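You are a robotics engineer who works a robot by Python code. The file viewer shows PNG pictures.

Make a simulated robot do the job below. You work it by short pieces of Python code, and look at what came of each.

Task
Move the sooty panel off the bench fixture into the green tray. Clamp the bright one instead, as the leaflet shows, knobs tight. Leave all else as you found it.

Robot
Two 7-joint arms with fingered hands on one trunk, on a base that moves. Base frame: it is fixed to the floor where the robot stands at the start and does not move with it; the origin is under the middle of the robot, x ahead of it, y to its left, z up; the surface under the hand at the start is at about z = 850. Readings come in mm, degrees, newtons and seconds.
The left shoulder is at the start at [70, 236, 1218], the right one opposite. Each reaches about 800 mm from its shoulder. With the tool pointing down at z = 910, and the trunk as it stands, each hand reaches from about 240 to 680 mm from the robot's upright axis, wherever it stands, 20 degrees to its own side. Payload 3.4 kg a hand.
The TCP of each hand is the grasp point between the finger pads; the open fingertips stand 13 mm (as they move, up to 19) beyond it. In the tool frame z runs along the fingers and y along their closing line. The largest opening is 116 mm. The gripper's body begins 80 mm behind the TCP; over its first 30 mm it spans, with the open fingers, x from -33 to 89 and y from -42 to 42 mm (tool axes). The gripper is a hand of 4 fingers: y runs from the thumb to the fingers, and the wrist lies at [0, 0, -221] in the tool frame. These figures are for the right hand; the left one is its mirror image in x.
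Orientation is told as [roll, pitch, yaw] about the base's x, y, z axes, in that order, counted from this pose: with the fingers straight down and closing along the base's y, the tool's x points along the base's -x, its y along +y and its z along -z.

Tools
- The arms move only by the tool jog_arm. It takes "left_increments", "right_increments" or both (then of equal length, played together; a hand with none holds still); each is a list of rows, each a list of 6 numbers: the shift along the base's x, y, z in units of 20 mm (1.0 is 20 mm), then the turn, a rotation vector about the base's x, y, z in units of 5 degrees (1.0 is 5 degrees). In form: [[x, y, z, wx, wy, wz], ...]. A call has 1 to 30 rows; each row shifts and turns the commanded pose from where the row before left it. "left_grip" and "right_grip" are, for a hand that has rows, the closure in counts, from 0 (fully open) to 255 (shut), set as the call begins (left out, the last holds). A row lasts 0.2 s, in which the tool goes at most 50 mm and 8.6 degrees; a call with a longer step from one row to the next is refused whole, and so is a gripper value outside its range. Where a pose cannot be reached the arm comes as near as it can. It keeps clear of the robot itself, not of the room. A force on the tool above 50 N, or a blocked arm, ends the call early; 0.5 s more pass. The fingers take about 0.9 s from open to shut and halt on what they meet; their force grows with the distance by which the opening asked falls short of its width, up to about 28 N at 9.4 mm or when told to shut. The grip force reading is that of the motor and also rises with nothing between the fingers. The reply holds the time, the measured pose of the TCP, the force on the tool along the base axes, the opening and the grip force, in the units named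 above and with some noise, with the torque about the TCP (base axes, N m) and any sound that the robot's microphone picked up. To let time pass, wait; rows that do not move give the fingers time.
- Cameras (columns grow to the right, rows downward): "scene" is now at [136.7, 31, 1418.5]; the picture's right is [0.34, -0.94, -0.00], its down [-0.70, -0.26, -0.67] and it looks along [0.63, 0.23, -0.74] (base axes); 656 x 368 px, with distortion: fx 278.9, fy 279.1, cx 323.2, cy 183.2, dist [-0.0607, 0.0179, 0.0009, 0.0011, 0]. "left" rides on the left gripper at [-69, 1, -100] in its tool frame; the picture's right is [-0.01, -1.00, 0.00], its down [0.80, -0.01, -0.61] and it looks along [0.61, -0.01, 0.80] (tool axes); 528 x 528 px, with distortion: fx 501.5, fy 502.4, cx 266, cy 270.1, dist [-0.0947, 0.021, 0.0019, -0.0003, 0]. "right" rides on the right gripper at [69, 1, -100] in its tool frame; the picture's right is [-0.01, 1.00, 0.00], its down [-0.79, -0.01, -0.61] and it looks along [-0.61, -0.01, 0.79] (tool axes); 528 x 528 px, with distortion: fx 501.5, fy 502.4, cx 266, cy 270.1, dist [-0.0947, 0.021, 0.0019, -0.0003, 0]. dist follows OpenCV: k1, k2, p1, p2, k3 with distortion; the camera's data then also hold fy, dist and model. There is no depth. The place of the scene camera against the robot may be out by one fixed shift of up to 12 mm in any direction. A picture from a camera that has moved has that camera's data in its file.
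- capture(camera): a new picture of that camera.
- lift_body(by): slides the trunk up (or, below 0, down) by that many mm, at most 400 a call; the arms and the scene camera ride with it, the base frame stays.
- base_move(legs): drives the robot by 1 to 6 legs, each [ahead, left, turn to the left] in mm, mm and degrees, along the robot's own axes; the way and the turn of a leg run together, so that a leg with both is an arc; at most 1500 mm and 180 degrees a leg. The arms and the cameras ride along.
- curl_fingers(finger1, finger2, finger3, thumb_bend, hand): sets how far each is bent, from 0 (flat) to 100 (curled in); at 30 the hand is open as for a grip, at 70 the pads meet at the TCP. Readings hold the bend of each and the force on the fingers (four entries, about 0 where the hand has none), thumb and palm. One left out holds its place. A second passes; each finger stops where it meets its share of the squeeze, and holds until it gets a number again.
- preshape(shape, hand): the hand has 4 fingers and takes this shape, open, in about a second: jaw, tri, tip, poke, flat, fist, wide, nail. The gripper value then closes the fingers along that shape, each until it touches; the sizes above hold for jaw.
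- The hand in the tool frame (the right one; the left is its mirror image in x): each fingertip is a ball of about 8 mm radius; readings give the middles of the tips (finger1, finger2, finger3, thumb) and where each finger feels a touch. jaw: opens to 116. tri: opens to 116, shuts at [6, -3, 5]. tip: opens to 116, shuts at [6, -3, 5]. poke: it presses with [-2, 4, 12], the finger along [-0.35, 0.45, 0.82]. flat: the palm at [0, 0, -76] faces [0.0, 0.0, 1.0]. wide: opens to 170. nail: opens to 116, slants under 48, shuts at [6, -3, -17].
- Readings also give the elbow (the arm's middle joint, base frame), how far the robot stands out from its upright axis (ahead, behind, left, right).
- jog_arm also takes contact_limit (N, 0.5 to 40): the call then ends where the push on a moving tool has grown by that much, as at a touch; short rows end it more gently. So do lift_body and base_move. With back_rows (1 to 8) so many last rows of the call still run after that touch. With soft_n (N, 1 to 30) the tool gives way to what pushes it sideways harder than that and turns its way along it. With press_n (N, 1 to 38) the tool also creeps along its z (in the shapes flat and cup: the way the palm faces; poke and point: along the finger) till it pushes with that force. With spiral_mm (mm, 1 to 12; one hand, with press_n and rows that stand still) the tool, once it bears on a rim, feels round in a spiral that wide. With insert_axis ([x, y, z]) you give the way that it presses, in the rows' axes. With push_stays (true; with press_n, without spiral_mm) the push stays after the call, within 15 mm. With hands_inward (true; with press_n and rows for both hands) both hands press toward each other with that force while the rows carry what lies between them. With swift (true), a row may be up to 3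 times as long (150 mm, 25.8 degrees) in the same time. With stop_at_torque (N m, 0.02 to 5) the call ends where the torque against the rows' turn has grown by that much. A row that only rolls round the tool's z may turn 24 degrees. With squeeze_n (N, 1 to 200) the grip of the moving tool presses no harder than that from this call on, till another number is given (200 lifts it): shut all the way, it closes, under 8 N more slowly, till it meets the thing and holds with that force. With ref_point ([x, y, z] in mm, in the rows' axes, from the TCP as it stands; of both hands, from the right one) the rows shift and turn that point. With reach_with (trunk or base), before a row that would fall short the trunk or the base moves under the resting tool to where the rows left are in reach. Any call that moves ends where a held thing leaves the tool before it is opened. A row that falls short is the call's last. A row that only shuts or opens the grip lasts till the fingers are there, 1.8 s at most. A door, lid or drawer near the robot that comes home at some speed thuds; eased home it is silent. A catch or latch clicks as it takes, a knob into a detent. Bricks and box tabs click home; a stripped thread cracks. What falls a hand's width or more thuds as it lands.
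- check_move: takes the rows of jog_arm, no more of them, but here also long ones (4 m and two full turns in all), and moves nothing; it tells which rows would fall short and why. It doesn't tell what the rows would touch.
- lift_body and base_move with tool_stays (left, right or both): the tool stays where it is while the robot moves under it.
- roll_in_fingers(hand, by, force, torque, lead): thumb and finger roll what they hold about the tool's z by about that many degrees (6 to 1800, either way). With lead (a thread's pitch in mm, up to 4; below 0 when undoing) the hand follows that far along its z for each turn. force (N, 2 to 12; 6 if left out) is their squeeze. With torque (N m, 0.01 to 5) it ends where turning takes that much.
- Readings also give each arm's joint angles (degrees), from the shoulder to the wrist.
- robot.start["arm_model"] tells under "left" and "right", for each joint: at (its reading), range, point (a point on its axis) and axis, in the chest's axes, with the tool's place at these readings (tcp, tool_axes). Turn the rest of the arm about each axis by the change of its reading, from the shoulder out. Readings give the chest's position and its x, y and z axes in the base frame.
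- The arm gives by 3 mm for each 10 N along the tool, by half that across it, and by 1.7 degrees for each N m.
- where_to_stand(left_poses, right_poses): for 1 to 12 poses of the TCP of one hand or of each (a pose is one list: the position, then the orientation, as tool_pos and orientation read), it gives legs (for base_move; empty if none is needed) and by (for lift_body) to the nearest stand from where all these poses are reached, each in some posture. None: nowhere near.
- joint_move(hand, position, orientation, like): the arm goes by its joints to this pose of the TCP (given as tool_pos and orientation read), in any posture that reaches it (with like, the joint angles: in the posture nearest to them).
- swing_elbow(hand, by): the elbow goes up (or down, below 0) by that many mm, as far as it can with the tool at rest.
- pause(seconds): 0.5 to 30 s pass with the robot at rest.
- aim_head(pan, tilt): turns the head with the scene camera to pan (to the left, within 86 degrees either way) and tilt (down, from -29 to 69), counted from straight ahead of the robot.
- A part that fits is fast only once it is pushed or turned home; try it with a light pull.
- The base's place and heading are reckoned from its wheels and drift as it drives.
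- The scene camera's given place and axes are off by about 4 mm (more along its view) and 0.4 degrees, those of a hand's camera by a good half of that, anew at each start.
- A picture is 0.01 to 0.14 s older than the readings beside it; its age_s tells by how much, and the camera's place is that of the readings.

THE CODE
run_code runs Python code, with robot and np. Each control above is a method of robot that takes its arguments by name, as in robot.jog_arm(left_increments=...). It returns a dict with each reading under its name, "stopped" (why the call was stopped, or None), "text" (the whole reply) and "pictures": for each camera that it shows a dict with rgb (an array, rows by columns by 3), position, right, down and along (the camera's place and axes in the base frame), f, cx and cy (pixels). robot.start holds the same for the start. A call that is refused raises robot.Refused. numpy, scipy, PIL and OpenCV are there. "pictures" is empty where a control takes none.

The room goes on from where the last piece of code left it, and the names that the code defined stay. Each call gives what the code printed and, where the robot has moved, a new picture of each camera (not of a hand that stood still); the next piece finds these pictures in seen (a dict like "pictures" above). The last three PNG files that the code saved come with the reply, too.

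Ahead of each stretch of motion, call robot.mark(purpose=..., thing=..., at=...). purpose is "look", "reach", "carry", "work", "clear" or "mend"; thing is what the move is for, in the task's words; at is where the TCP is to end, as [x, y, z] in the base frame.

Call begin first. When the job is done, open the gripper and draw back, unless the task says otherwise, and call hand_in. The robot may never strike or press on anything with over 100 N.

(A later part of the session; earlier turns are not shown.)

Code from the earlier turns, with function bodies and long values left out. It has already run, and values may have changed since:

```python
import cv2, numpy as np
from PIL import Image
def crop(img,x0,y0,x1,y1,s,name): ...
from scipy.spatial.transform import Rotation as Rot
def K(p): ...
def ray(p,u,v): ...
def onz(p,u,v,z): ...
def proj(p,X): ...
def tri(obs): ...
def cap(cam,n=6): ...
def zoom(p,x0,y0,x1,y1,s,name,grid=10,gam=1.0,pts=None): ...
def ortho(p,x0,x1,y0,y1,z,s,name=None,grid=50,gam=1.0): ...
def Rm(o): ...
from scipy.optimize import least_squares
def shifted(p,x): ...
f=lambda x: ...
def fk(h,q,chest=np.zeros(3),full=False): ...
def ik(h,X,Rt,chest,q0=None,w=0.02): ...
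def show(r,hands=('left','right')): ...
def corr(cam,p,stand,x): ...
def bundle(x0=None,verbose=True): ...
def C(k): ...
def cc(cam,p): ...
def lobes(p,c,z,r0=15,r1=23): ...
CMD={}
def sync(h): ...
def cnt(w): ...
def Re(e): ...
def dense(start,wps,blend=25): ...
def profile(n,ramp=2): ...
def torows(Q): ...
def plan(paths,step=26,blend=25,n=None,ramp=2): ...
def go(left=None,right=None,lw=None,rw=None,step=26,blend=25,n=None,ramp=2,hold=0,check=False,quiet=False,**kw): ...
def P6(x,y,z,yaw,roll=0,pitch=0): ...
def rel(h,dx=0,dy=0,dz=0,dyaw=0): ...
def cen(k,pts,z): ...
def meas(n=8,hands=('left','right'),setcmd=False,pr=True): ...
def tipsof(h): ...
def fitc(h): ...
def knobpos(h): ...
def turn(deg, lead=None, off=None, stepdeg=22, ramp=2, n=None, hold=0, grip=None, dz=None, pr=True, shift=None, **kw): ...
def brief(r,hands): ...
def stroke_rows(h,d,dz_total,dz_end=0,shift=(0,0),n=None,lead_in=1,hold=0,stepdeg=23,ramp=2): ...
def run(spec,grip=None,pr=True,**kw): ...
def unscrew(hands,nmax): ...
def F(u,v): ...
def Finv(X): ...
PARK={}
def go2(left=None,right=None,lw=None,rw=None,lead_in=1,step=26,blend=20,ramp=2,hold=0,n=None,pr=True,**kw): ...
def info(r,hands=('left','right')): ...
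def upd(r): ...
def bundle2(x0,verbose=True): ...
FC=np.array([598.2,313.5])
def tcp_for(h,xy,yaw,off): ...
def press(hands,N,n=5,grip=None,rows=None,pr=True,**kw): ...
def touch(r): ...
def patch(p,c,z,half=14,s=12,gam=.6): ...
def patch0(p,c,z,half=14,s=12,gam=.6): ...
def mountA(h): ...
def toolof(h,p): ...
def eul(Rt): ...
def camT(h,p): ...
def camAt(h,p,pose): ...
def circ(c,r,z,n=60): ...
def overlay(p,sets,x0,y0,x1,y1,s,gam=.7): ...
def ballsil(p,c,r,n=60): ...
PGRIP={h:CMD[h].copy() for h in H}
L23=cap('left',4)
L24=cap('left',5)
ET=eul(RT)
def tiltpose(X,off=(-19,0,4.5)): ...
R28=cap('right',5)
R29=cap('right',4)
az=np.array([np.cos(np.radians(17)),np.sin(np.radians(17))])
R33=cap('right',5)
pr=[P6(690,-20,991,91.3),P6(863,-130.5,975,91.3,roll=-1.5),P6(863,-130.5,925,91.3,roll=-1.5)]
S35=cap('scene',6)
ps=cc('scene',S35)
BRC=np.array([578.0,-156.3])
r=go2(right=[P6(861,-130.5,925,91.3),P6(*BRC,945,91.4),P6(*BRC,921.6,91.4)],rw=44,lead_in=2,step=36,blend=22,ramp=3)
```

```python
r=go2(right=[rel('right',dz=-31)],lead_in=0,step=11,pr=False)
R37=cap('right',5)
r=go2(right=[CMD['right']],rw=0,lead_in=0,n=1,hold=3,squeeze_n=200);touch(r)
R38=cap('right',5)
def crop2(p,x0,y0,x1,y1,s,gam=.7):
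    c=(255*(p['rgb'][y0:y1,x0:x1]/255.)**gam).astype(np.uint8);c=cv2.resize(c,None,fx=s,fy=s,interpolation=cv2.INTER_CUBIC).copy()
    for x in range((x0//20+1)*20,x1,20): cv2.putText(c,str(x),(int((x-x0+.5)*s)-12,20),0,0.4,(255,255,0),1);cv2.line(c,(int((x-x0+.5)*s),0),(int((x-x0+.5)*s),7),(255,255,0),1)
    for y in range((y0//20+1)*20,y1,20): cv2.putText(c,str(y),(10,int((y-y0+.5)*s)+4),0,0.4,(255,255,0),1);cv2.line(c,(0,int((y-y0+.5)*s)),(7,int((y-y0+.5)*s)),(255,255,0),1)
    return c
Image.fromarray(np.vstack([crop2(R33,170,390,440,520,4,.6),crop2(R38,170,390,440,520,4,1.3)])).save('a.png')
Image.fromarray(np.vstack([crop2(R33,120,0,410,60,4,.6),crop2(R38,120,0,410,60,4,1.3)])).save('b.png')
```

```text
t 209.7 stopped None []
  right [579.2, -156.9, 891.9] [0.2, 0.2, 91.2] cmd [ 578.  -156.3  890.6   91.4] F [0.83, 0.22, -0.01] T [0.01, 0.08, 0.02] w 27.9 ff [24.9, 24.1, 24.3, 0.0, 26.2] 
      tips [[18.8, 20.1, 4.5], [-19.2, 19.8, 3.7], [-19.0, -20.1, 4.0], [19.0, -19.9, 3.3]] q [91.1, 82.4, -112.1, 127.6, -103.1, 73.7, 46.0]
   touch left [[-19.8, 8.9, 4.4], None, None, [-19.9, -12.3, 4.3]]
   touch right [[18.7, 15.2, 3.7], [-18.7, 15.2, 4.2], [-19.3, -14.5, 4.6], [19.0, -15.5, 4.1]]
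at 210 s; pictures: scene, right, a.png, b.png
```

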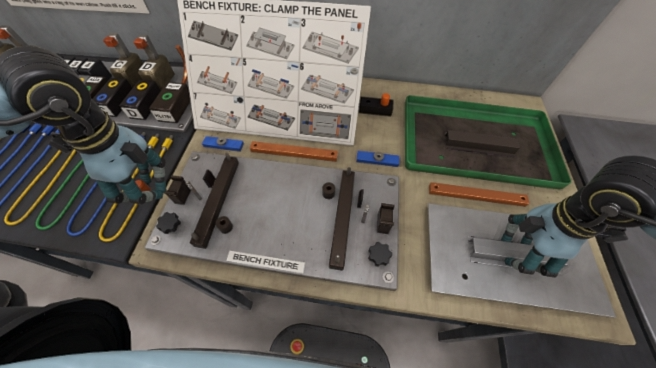

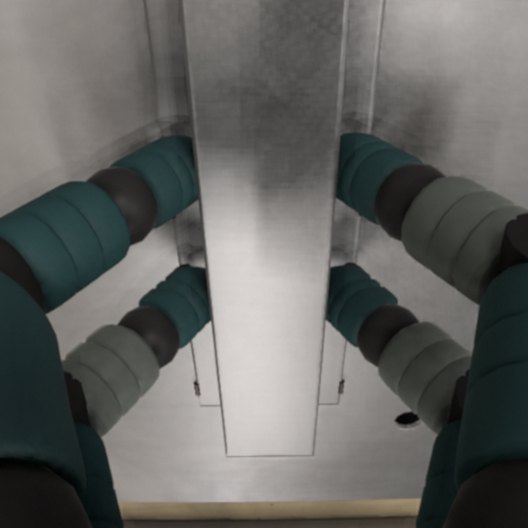

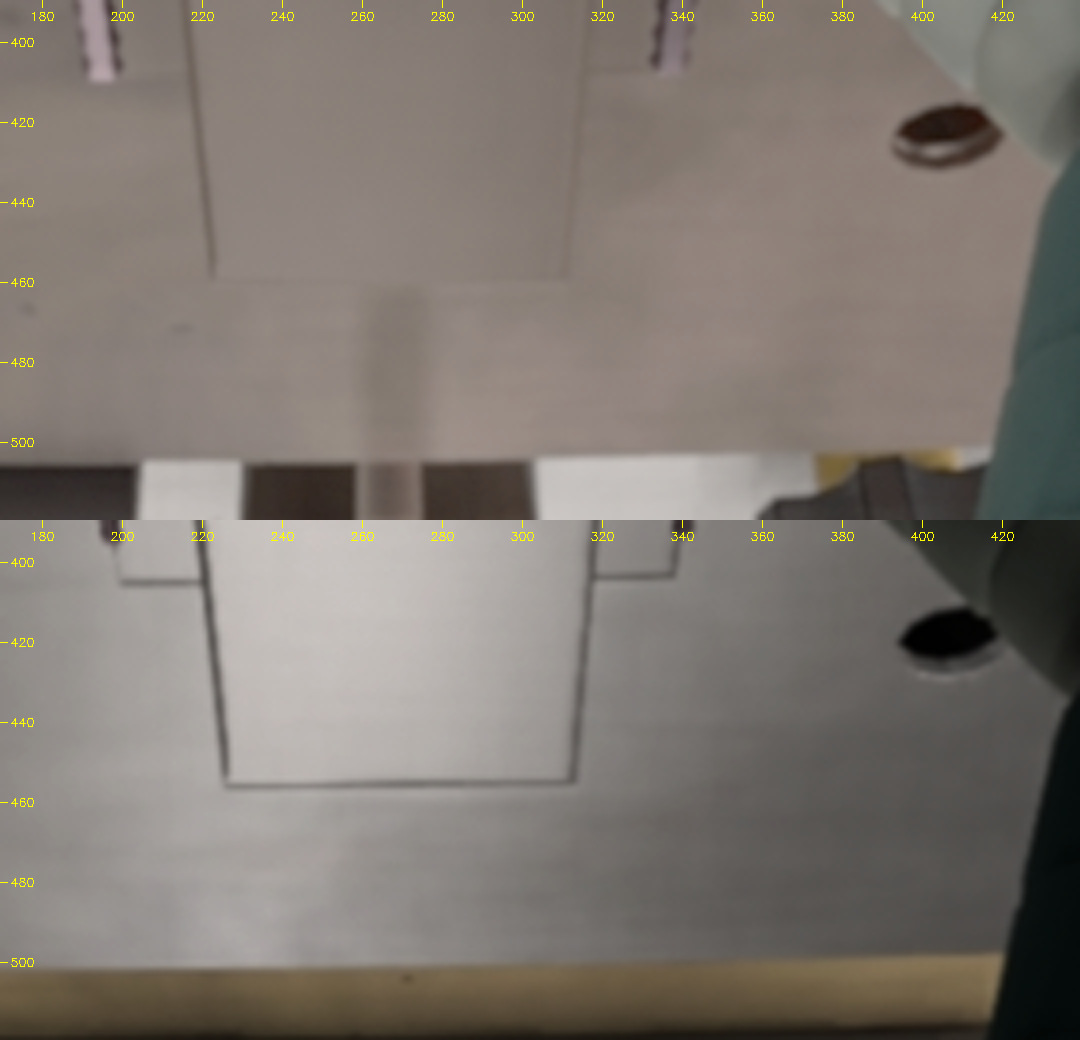

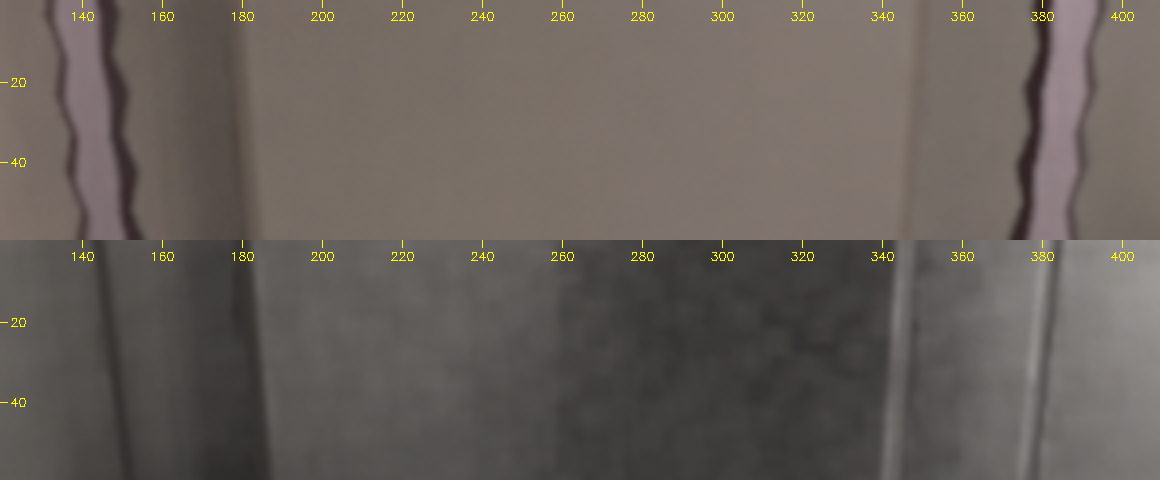

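```python
robot.mark(purpose='carry',thing='bright panel',at=[*FC,911])
pr=[rel('right',dz=88),P6(*FC,980,91.3),P6(*FC,962,91.3)]
go(right=pr,check=True)
r=go2(right=pr,lead_in=0,step=32,blend=28,ramp=4);touch(r)
R39=cap('right',6);S39=cap('scene',8);L39=cap('left',6)
zoom(S39,410,180,640,340,5,'a.png',gam=.8)
```

```text
24 rows; every row is in reach
right fingertips at the last pose, as now bent (base frame): [[579.0, 295.0, 960.0], [578.0, 333.0, 960.0], [618.0, 334.0, 960.0], [619.0, 296.0, 960.0]]
t 215.4 stopped None []
  right [598.3, 312.1, 961.8] [0.1, 0.2, 91.2] cmd [598.2 313.5 962.   91.3] F [-0.3, -0.4, -10.3] T [0.02, -0.02, 0.04] w 27.3 ff [24.5, 23.4, 23.4, 0.1, 24.4] 
      tips [[18.8, 20.1, 4.5], [-19.2, 19.8, 3.7], [-19.0, -20.1, 4.0], [19.0, -19.9, 3.3]] q [93.8, -13.6, -99.5, 74.8, -83.7, 81.0, 86.5]
   touch left [[-20.2, 9.1, 3.9], None, None, [-19.8, -12.2, 4.2]]
   touch right [[18.5, 14.3, 3.9], [-19.0, 15.1, 4.2], [-19.2, -14.8, 3.8], [18.5, -14.7, 3.5]]
at 215 s; pictures: scene, right, a.png
```

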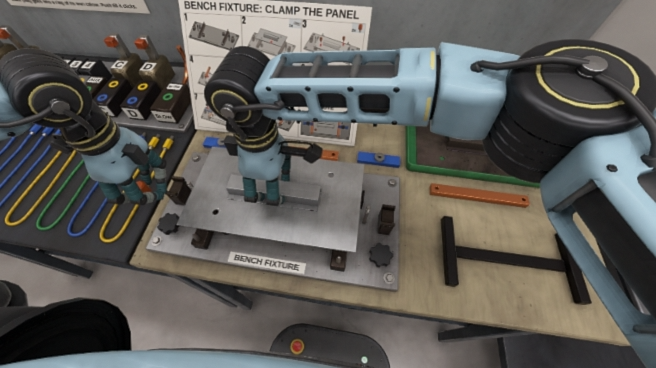

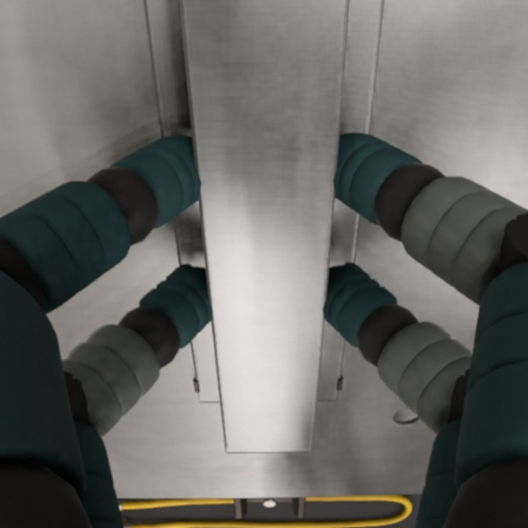

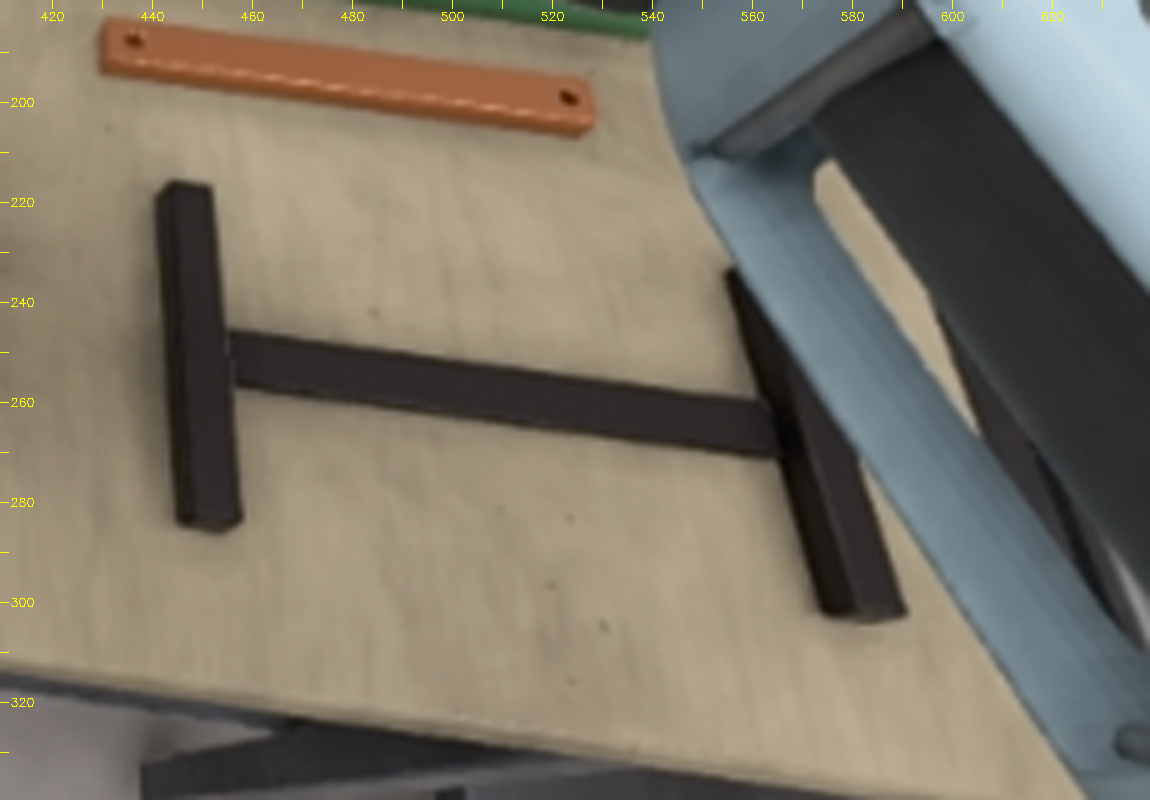

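```python
Image.fromarray(np.vstack([crop2(R39,170,380,440,528,4,1.2),crop2(R39,140,0,410,60,4,1.0)])).save('a.png')
Image.fromarray(crop2(L39,60,200,470,420,3,.8)).save('b.png')
```

```text
at 215 s; pictures: a.png, b.png
```

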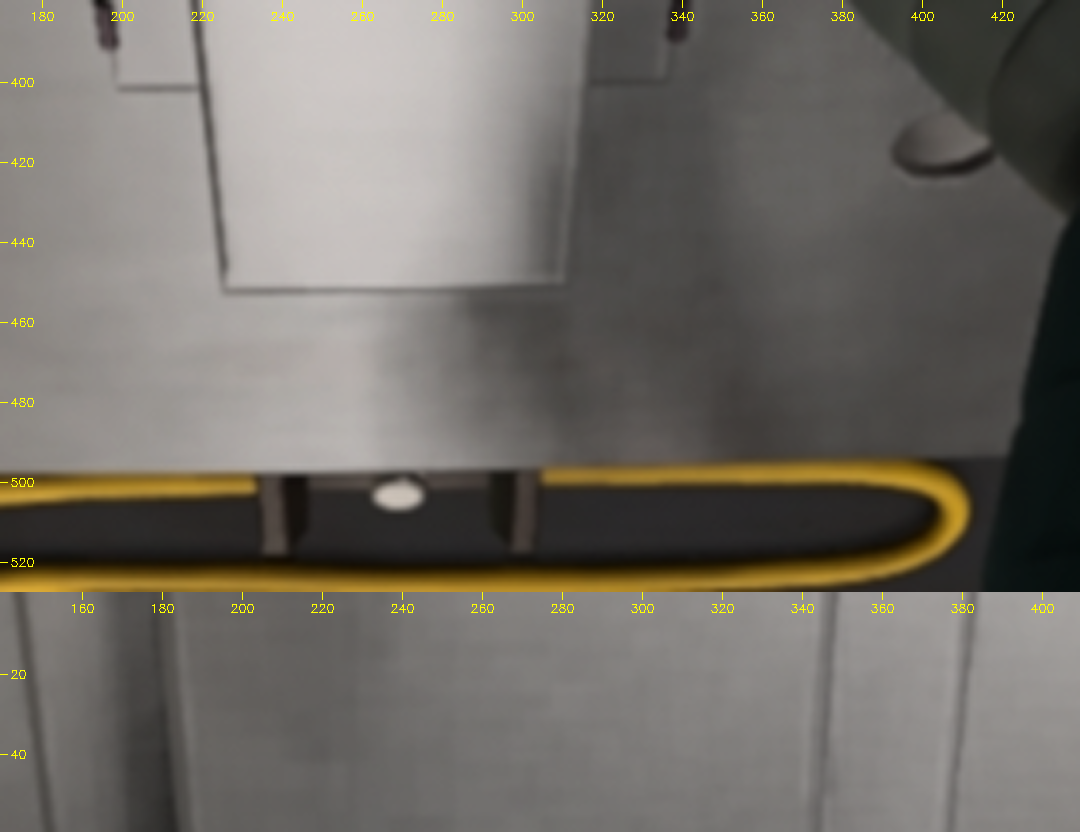

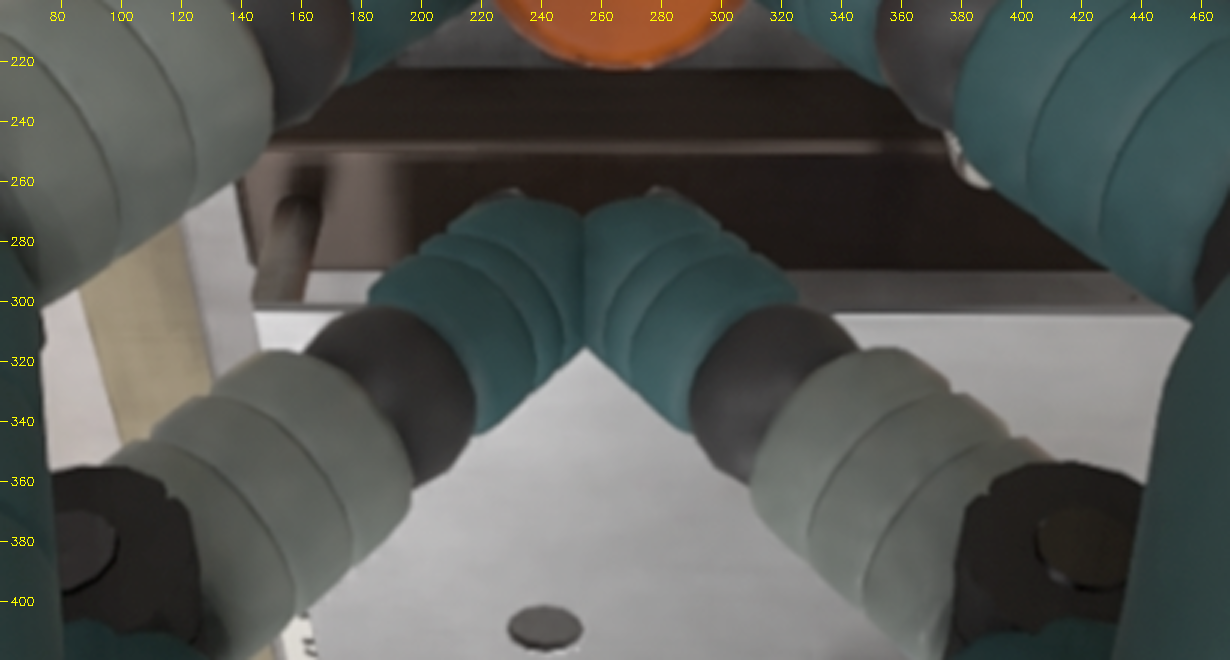

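```python
def fitpanel(p,pts,lines):
    q=camT('right',p)
    B=np.array([[0,-1,0],[-1,0,0],[0,0,-1.]])  # panel(u,v,w)->tool
    def T(x,P): return (Rot.from_rotvec(np.radians(x[3:])).as_matrix()@(B@np.array(P,float).T)).T+x[:3]
    def f(x):
        res=[(proj(q,T(x,[P]))[0]-np.array(u)) for P,u in pts]
        for A,Bb,u in lines:
            c=proj(q,T(x,np.linspace(A,Bb,60)));i=np.argmin(np.linalg.norm(c-u,axis=1));i=min(max(i,1),58);t=c[i+1]-c[i-1];t/=np.linalg.norm(t)
            res.append([t[0]*(u[1]-c[i,1])-t[1]*(u[0]-c[i,0])])
        return np.concatenate(res)
    s=least_squares(f,[0,0,19,0,0,0]);print(s.x.round(2),'res',s.fun.round(1));return s.x
def pf(p,cl,cr,hole,e1,e2,l1,l2,r1,r2):
    return fitpanel(p,[((15,85,22),cl),((-15,85,22),cr),((-54.7,97.9,0),hole)],[((-80,160,0),(80,160,0),e1),((-80,160,0),(80,160,0),e2),((15,-70,22),(15,0,22),l1),((15,-70,22),(15,0,22),l2),((-15,-70,22),(-15,0,22),r1),((-15,-70,22),(-15,0,22),r2)])
xs=pf(R33,(223,460),(311,459.5),(406,423.5),(180,505.7),(400,502.3),(180,5),(184.5,55),(348.3,5),(345.5,55))
xb=pf(R39,(225.3,452.3),(310.3,450.7),(405.3,415.7),(180,497.7),(400,494),(183,5),(186,55),(346.5,5),(343.8,55))
xb0=pf(R38,(226,456),(313,455),(407,420),(180,501.5),(400,498),(183,5),(186.5,55),(345,5),(342.5,55))
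```

```text
[-2.07  0.05 19.36  0.65 -0.41  0.36] res [ 1.  -0.7  0.3 -1.3 -1.   1.2  0.6  0.2 -0.5 -0.5  0.9 -0. ]
[-2.47  0.19 22.23  0.71  0.11  0.22] res [ 0.5 -1.2  1.2 -0.9 -1.5  1.4  0.7  0.1 -1.3  0.2  0.9 -0. ]
[-4.26  0.44 22.5   0.41 -0.41 -0.07] res [ 1.6 -1.2  0.  -1.4 -1.5  1.2  0.8  0.6 -1.3 -0.1  1.   0.3]
at 215 s; pictures: none, as the robot has not moved
```

```python
r=go2(right=[P6(598.4,313.4,945,91.55),P6(598.4,313.4,907,91.55)],lead_in=0,step=6,blend=3,ramp=1,contact_limit=9);touch(r)
R40=cap('right',6);S40=cap('scene',8);L40=cap('left',6)
Image.fromarray(np.vstack([crop2(R33,170,390,440,528,4,.6),crop2(R40,170,390,440,528,4,1.2)])).save('a.png')
Image.fromarray(np.vstack([crop2(L40,60,180,470,400,3,.8)])).save('b.png')
```

```text
t 218.0 stopped None []
  right [599.1, 313.9, 912.1] [0.1, 0.1, 91.2] cmd [598.4 313.4 907.   91.6] F [2.1, 0.5, -2.2] T [0.04, 0.04, 0.02] w 27.4 ff [24.7, 24.6, 25.8, 0.1, 25.7] 
      tips [[18.8, 20.1, 4.5], [-19.2, 19.8, 3.7], [-19.0, -20.1, 4.0], [19.0, -19.9, 3.3]] q [88.7, -15.2, -104.3, 72.1, -86.9, 76.3, 86.0]
   touch left [[-20.3, 8.7, 4.3], None, None, [-20.3, -11.6, 3.6]]
   touch right [[19.0, 14.6, 4.3], [-19.1, 15.2, 3.9], [-18.4, -15.8, 3.7], [18.8, -15.5, 3.9]]
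at 218 s; pictures: scene, right, a.png, b.png
```

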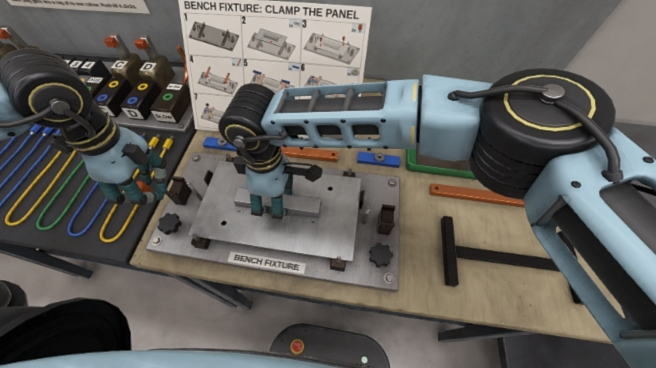

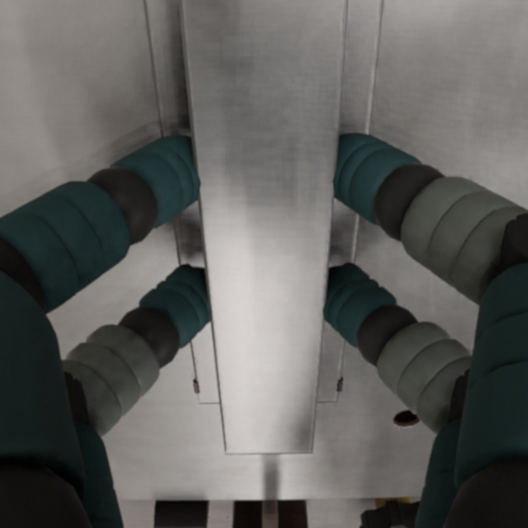

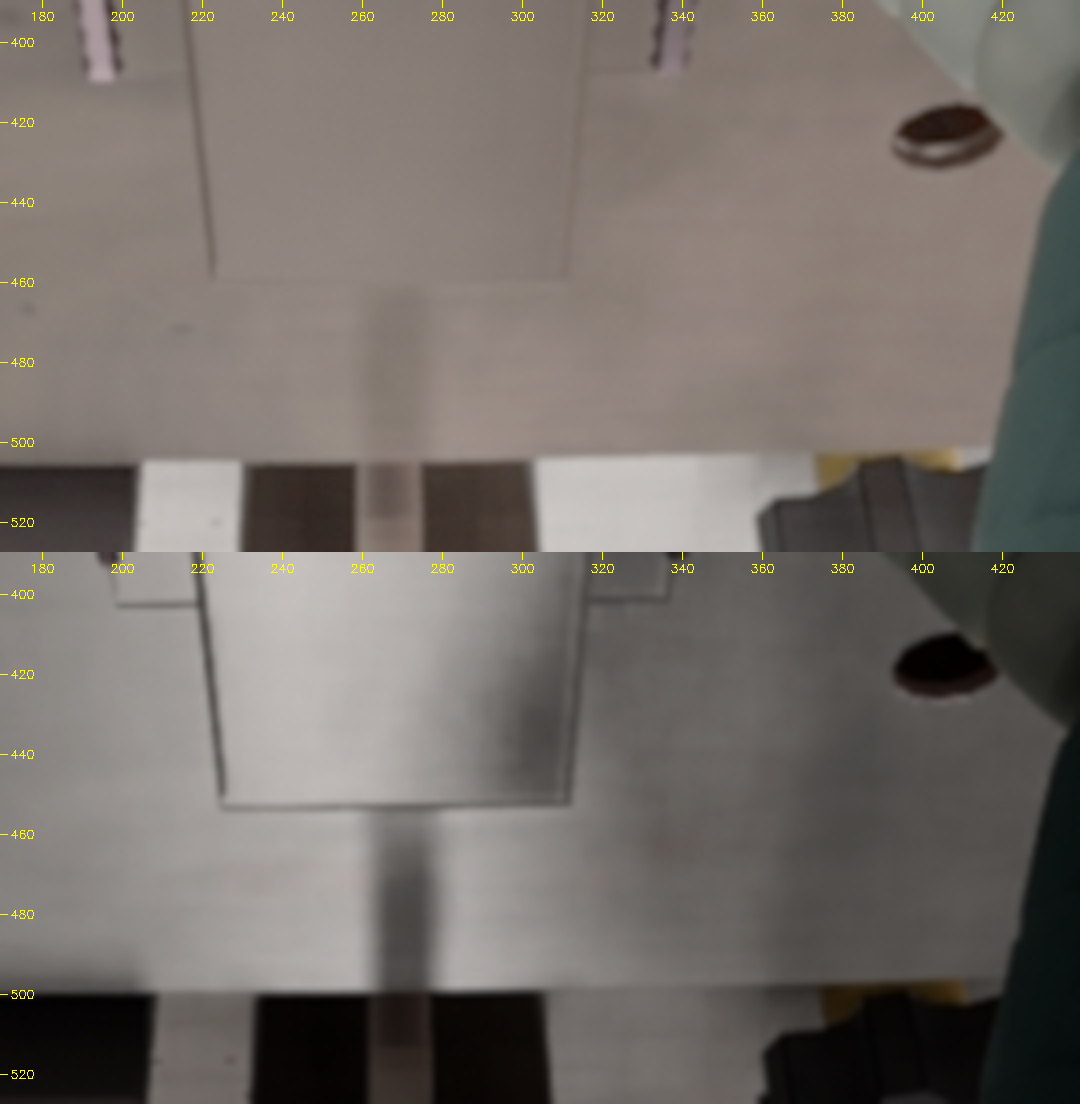

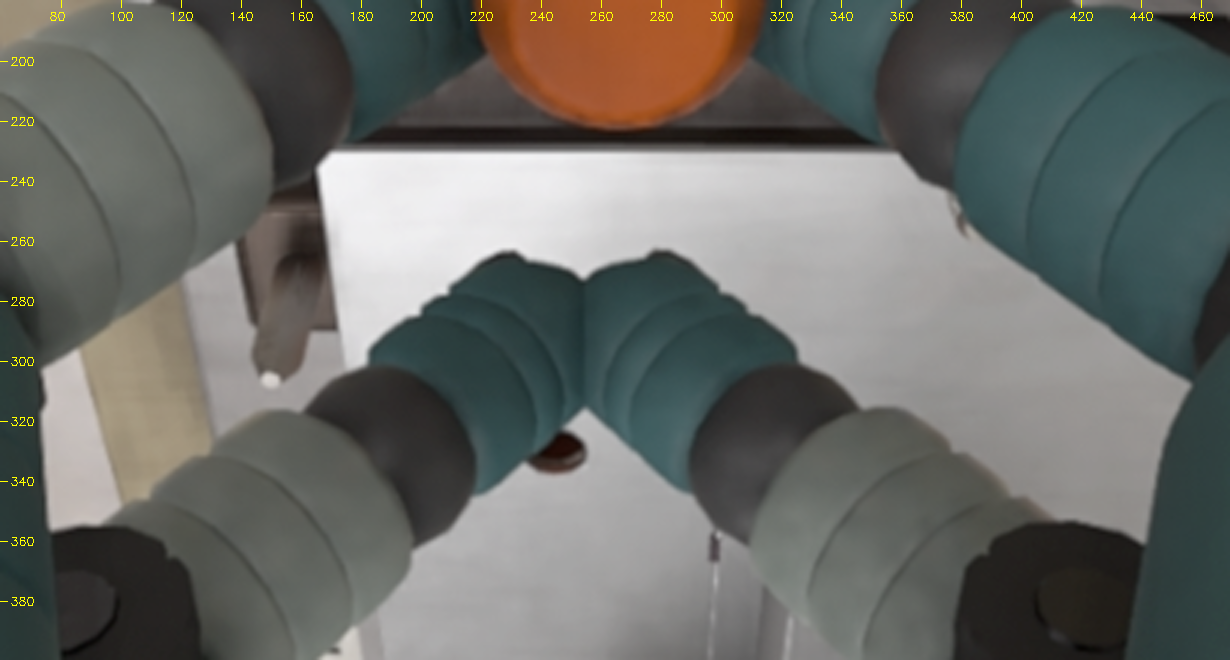

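```python
CMD['right']=P6(598.4,313.6,909.5,91.4)
g=PGRIP['left'];pk=PARK['pin_right']
robot.mark(purpose='reach',thing='locating pins',at=list(pk[:3]))
pr=[rel('right',dz=60),np.r_[780,120,985,0,20,150],pk+[-6,-2,42,0,0,0],pk+[0,0,24,0,0,0]]
pl=[P6(546,450,980,91.3),g+[0,0,62,0,0,0],g+[0,0,48,0,0,0]]
go(pl,pr,check=True)
r=go2(pl,pr,rw=38,lead_in=2,step=27,blend=30,ramp=3)
R41=cap('right',6);L41=cap('left',6)
Image.fromarray(np.hstack([crop2(L24,200,40,330,240,4,.6),crop2(L41,200,40,330,240,4,.6)])).save('a.png')
Image.fromarray(np.hstack([crop2(R28,190,230,350,350,4,.6),crop2(R41,190,230,350,350,4,.6)])).save('b.png')
```

```text
22 rows; every row is in reach
left fingertips at the last pose, as now bent (base frame): [[527.0, 411.0, 955.0], [535.0, 373.0, 955.0], [546.0, 373.0, 955.0], [558.0, 411.0, 955.0]]
right fingertips at the last pose, as now bent (base frame): [[984.0, 107.0, 939.0], [956.0, 99.0, 914.0], [945.0, 137.0, 914.0], [973.0, 146.0, 939.0]]
t 225.0 stopped None []
  left [542.1, 391.0, 960.8] [-0.3, -0.1, 91.5] cmd [542.7 393.5 959.4  91.3] F [1.2, -0.3, 0.5] T [0.0, 0.01, 0.04] w 12.8 ff [9.2, 0.0, 0.1, 0.0, 9.1] 
      tips [[-18.8, 14.0, 3.6], [19.8, 6.9, 3.9], [19.1, -4.1, 4.0], [-18.7, -17.0, 3.8]] q [43.8, 73.5, -51.2, 141.8, -102.5, 95.5, 64.7]
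  right [962.9, 120.7, 929.3] [0.3, 39.8, -162.9] cmd [962.4 120.8 930.5 197. ] F [1.3, 0.4, 0.5] T [0.02, 0.02, 0.01] w 39.6 ff [0.0, 0.1, 0.0, 0.0, 0.0] 
      tips [[19.3, 27.0, 4.4], [-18.1, 25.9, 4.4], [-19.2, -27.1, 4.1], [19.2, -26.9, 3.8]] q [83.4, 3.2, -106.4, 38.7, -100.7, 37.6, -59.8]
at 225 s; pictures: scene, right, left, a.png, b.png
```

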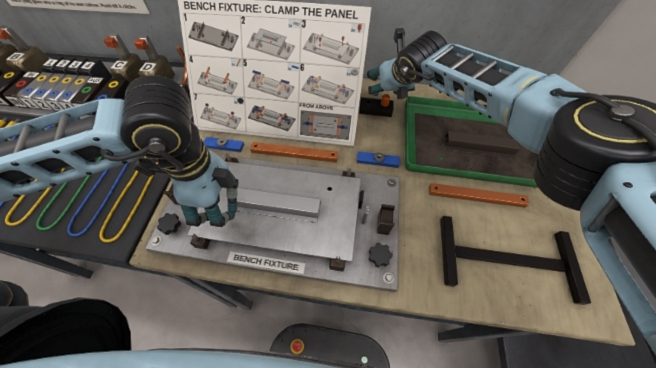

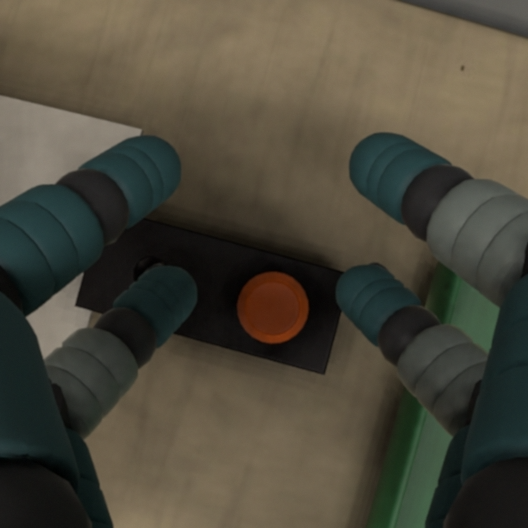

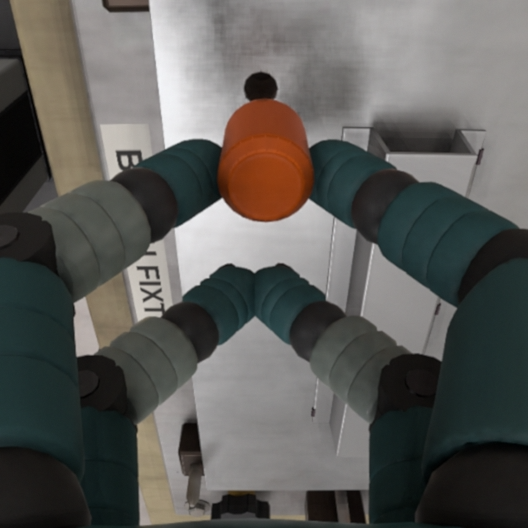

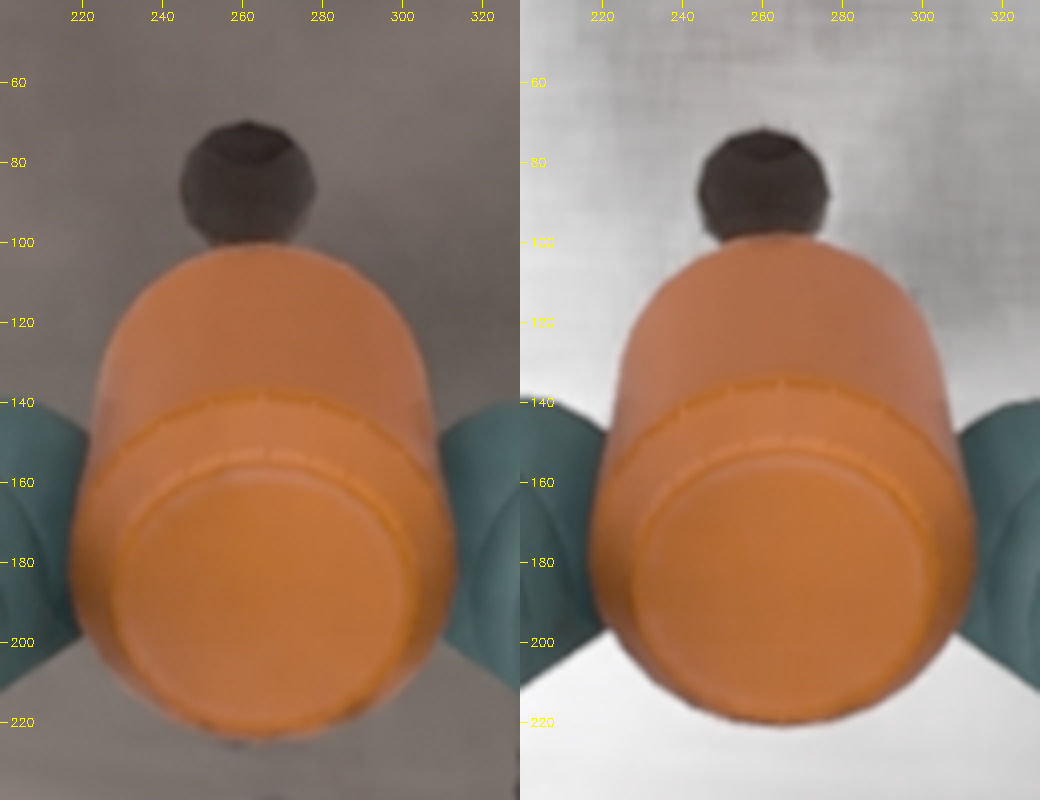

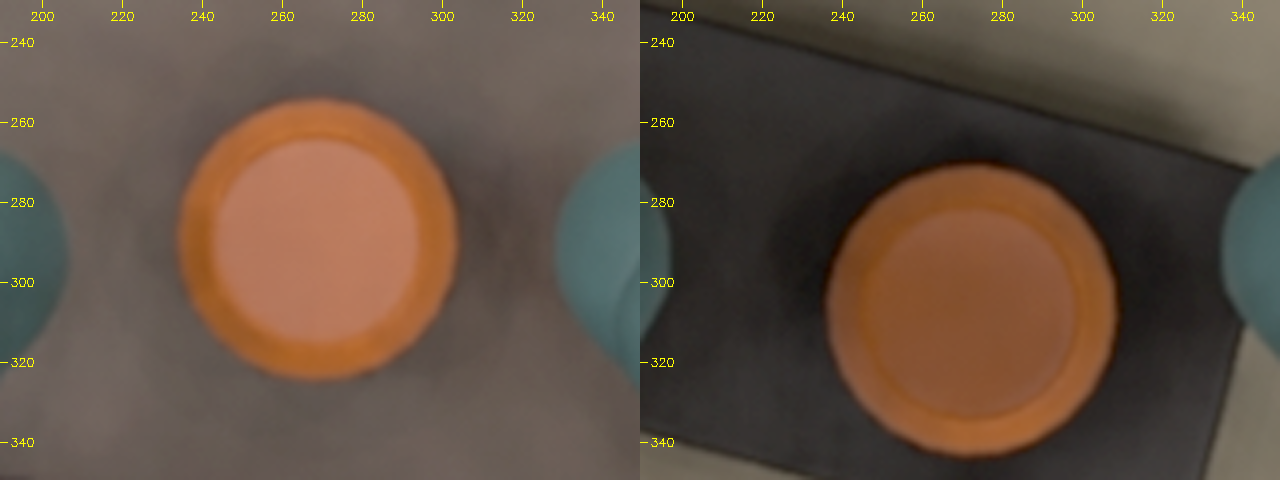

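```python
robot.mark(purpose='carry',thing='left locating pin',at=list(PGRIP['left'][:3]))
r=go2([rel('left',-0.3,-1.0,-12),rel('left',-0.3,-1.0,-50.5)],[rel('right',0,0,-18.7)],lead_in=0,step=6,blend=3,ramp=1,contact_limit=5);touch(r)
L42=cap('left',5);R42=cap('right',5)
Image.fromarray(np.hstack([crop2(L23,200,60,330,260,4,.6),crop2(L42,200,60,330,260,4,.6)])).save('a.png')
```

```text
t 228.0 stopped stopped in row 10 (left hand): the force on the tool changed by as much as was asked; the commanded pose now lies on the row's line, as far along as the tool got ["stopped in row 10 (left hand): the force on the tool changed by as much as was asked; the commanded pose now lies on the row's line, as far along as the tool got"]
  left [541.5, 389.4, 910.8] [-0.3, -0.2, 91.6] cmd [542.4 392.5 908.9  91.3] F [-0.2, -2.2, 1.0] T [0.05, 0.01, -0.03] w 12.8 ff [10.4, 0.0, 0.0, 0.1, 9.7] 
      tips [[-18.8, 14.0, 3.6], [19.8, 6.9, 3.9], [19.1, -4.1, 4.0], [-18.1, -16.5, 4.0]] q [38.1, 72.2, -56.3, 139.2, -112.1, 89.9, 63.8]
  right [963.9, 120.9, 911.2] [0.2, 39.8, -163.0] cmd [962.4 120.8 911.8 197. ] F [-0.3, -1.0, -0.9] T [0.02, 0.0, 0.0] w 39.6 ff [0.0, 0.0, 0.0, 0.1, 0.0] 
      tips [[19.3, 27.0, 4.4], [-18.1, 25.9, 4.4], [-19.2, -27.1, 4.1], [19.2, -26.9, 3.8]] q [80.8, 1.3, -106.3, 34.7, -100.3, 35.8, -61.8]
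   touch left [[-20.1, 8.9, 3.8], None, None, [-20.2, -10.0, 4.1]]
at 228 s; pictures: scene, right, left, a.png
```

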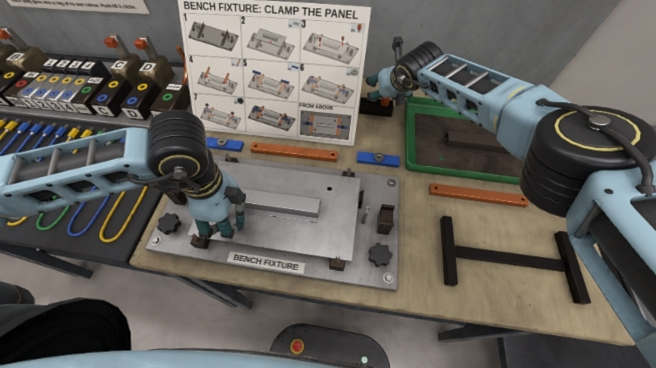

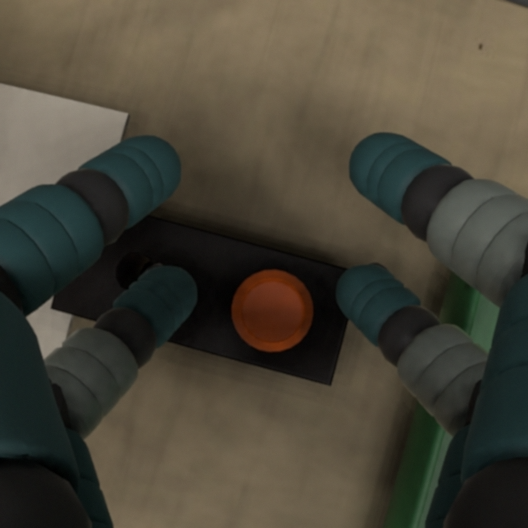

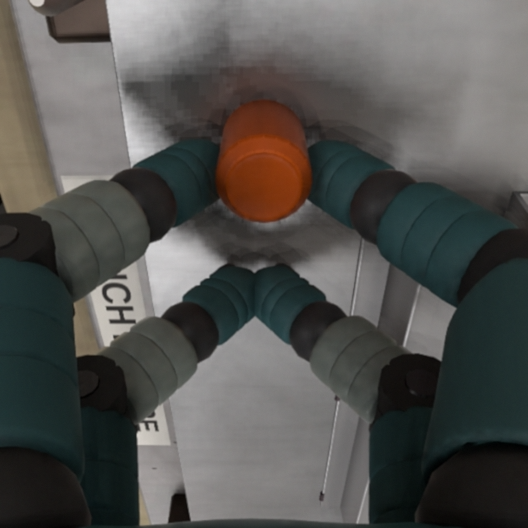

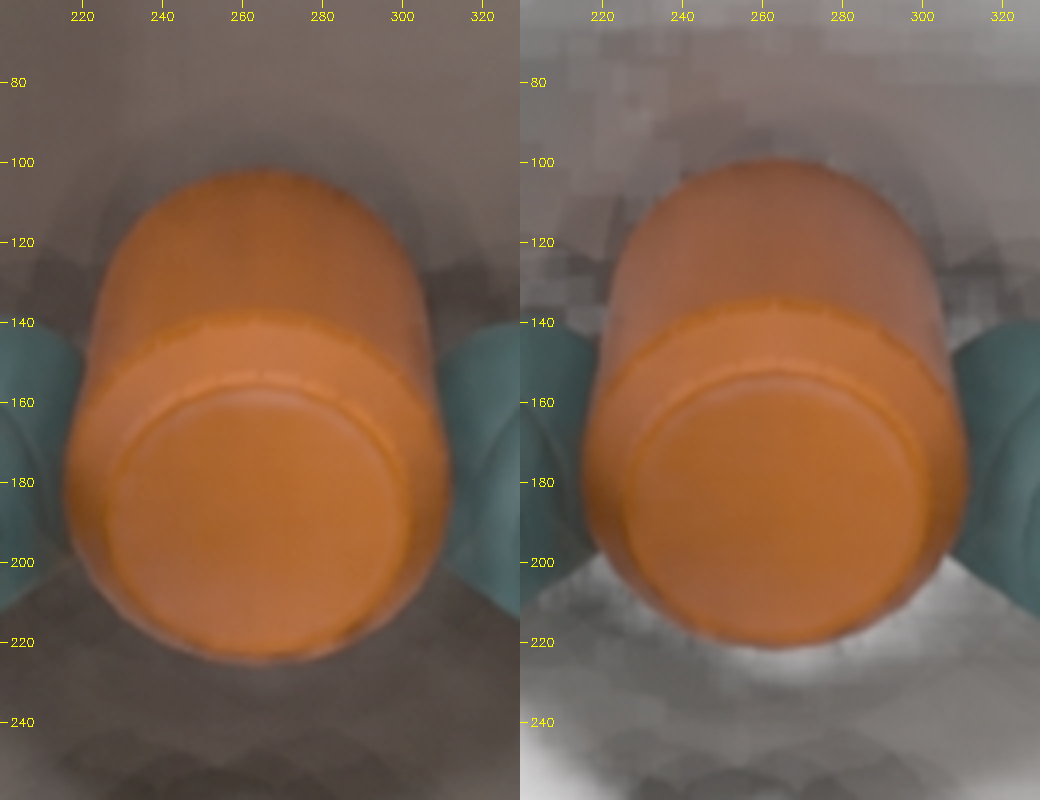

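```python
CMD['left']=P6(542.4,392.5,910.5,91.3);CMD['right']=np.r_[962.4,120.8,912.2,ET]
r=go2([rel('left',dz=0),rel('left',dz=45)],[rel('right',-0.8,-0.25,-0.3)],lw=33,rw=0,lead_in=2,n=6,squeeze_n=12);touch(r)
R43=cap('right',5)
```

```text
t 231.6 stopped None []
  left [540.6, 389.9, 956.5] [-0.3, -0.1, 91.5] cmd [542.4 392.5 955.5  91.3] F [-0.4, -0.5, 0.7] T [0.02, 0.01, -0.03] w 32.8 ff [0.1, 0.0, 0.0, 0.0, 0.0] 
      tips [[-18.7, 25.2, 4.3], [18.9, 23.4, 4.2], [19.1, -24.0, 4.7], [-17.8, -23.2, 5.5]] q [42.7, 73.1, -51.3, 141.9, -103.7, 95.2, 64.9]
  right [963.8, 120.7, 911.6] [0.2, 39.8, -162.9] cmd [961.6 120.6 911.9 197. ] F [2.9, 0.0, 1.2] T [0.02, -0.02, 0.02] w 5.7 ff [0.1, 10.0, 9.9, 0.1, 0.1] 
      tips [[18.9, 4.1, 4.1], [-19.2, 15.2, 3.6], [-19.3, -13.0, 4.0], [18.9, -6.6, 3.2]] q [81.1, 1.8, -106.5, 35.7, -100.7, 35.8, -60.9]
   touch right [None, [-19.6, 10.1, 3.0], [-20.1, -8.4, 3.0], None]
at 232 s; pictures: scene, right, left
```

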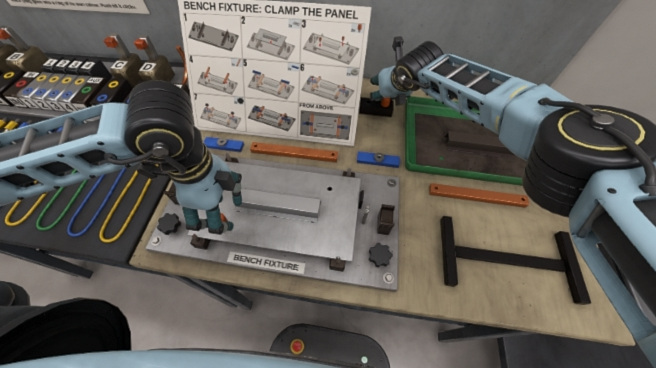

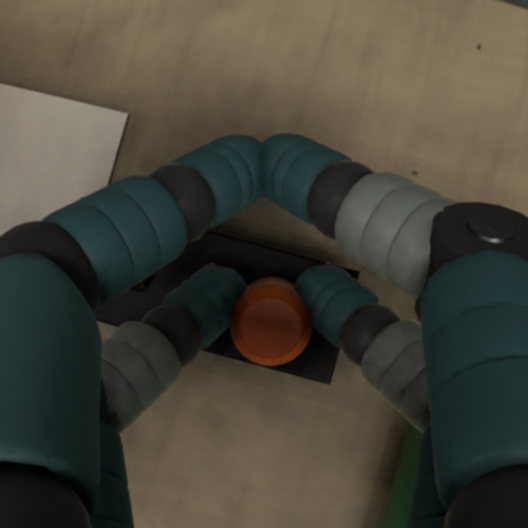

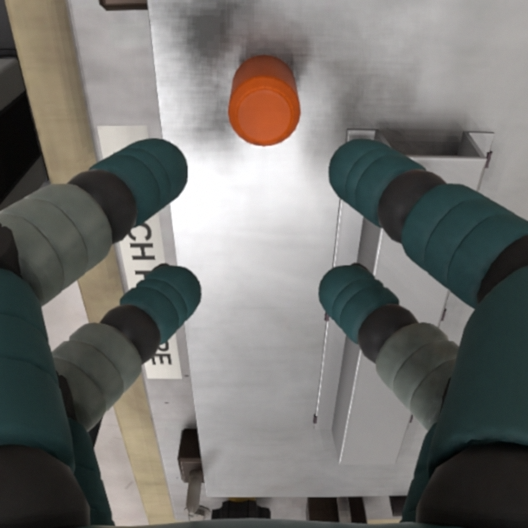

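```python
robot.mark(purpose='mend',thing='right locating pin',at=list(CMD['right'][:3]))
r=go2(right=[rel('right',-2.4*az[0],-2.4*az[1],0)],rw=29,lead_in=2,n=1,hold=0)
R44=cap('right',5)
Image.fromarray(np.hstack([crop2(R29,190,230,350,380,4,.6),crop2(R44,190,230,350,380,4,.6)])).save('a.png')
```

```text
t 233.3 stopped None []
  right [960.1, 120.5, 909.8] [0.3, 39.8, -163.0] cmd [959.3 119.8 911.9 197. ] F [-0.1, -0.3, -0.4] T [0.02, -0.01, 0.01] w 29.5 ff [0.0, 0.0, 0.0, 0.0, 0.1] 
      tips [[18.4, 21.1, 5.0], [-18.7, 22.6, 5.1], [-19.0, -23.2, 4.6], [19.7, -22.1, 5.0]] q [81.3, 2.5, -107.1, 37.4, -101.5, 35.7, -59.4]
at 233 s; pictures: scene, right, a.png
```

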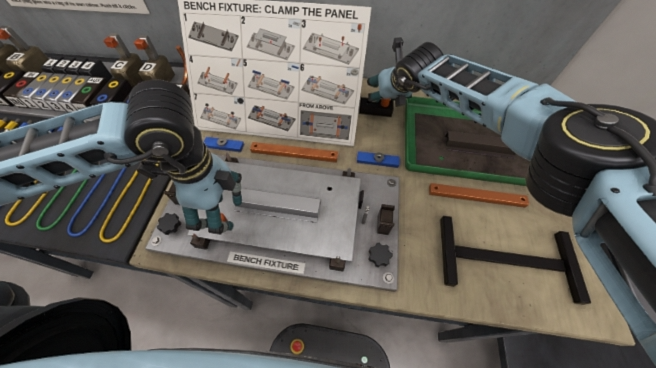

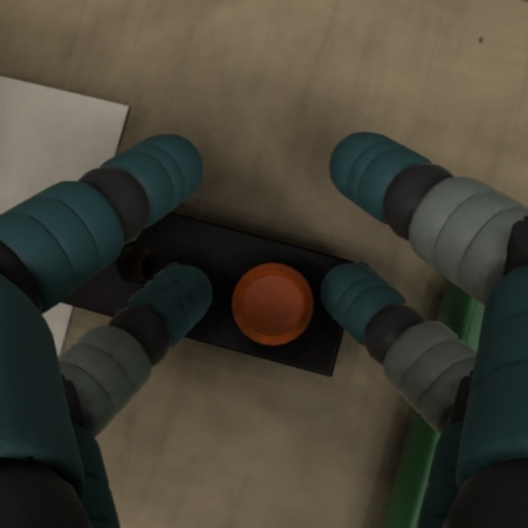

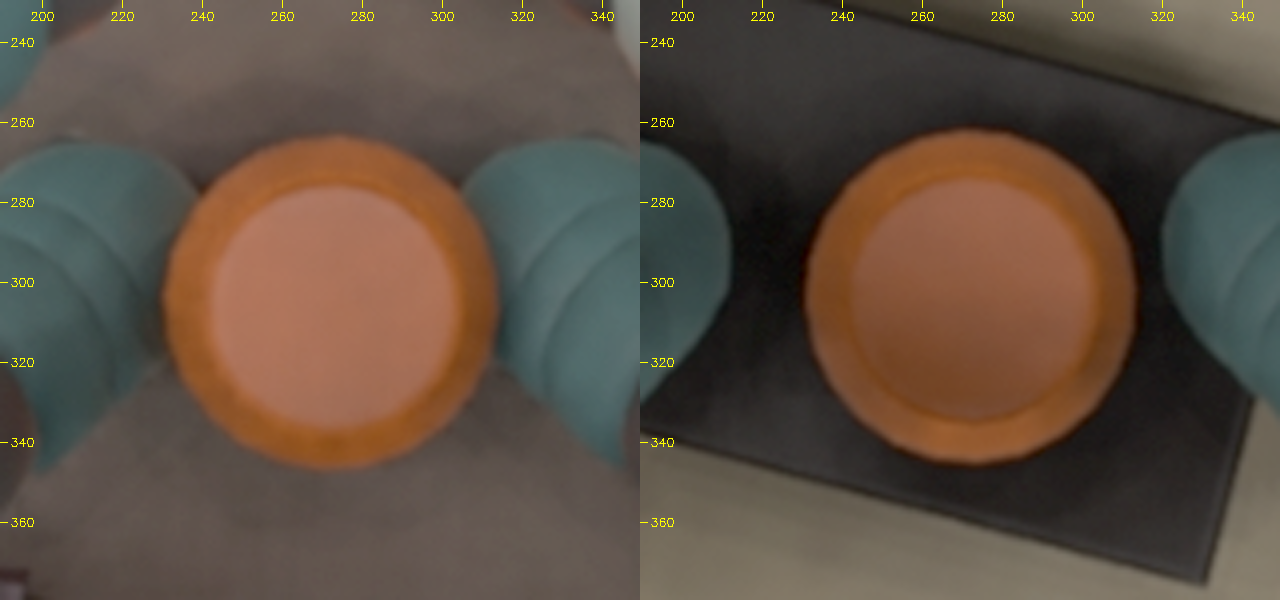

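```python
r=go2(right=[rel('right',-1.7*az[0]+0.3,-1.7*az[1]-0.7,0)],lead_in=0,n=1,pr=False)
R45=cap('right',4)
r=go2(right=[CMD['right']],rw=0,lead_in=0,n=1,hold=6,squeeze_n=12);touch(r)
R46=cap('right',4)
Image.fromarray(np.hstack([crop2(R45,190,230,350,380,4,.6),crop2(R46,190,230,350,380,4,.6)])).save('a.png')
```

```text
t 237.3 stopped None []
  right [959.1, 118.6, 910.2] [0.3, 39.8, -163.0] cmd [958.  118.7 911.9 197. ] F [0.14, -0.08, 0.04] T [-0.02, 0.05, 0.03] w 3.6 ff [0.1, 11.6, 11.6, 0.0, 0.1] 
      tips [[18.5, 3.9, 5.1], [-18.9, 16.0, 4.8], [-18.6, -15.4, 5.1], [19.1, -5.8, 3.9]] q [81.8, 3.4, -107.4, 39.1, -102.2, 35.8, -58.1]
   touch right [None, [-18.5, 11.2, 5.0], [-18.4, -9.8, 4.0], None]
at 237 s; pictures: scene, right, a.png
```

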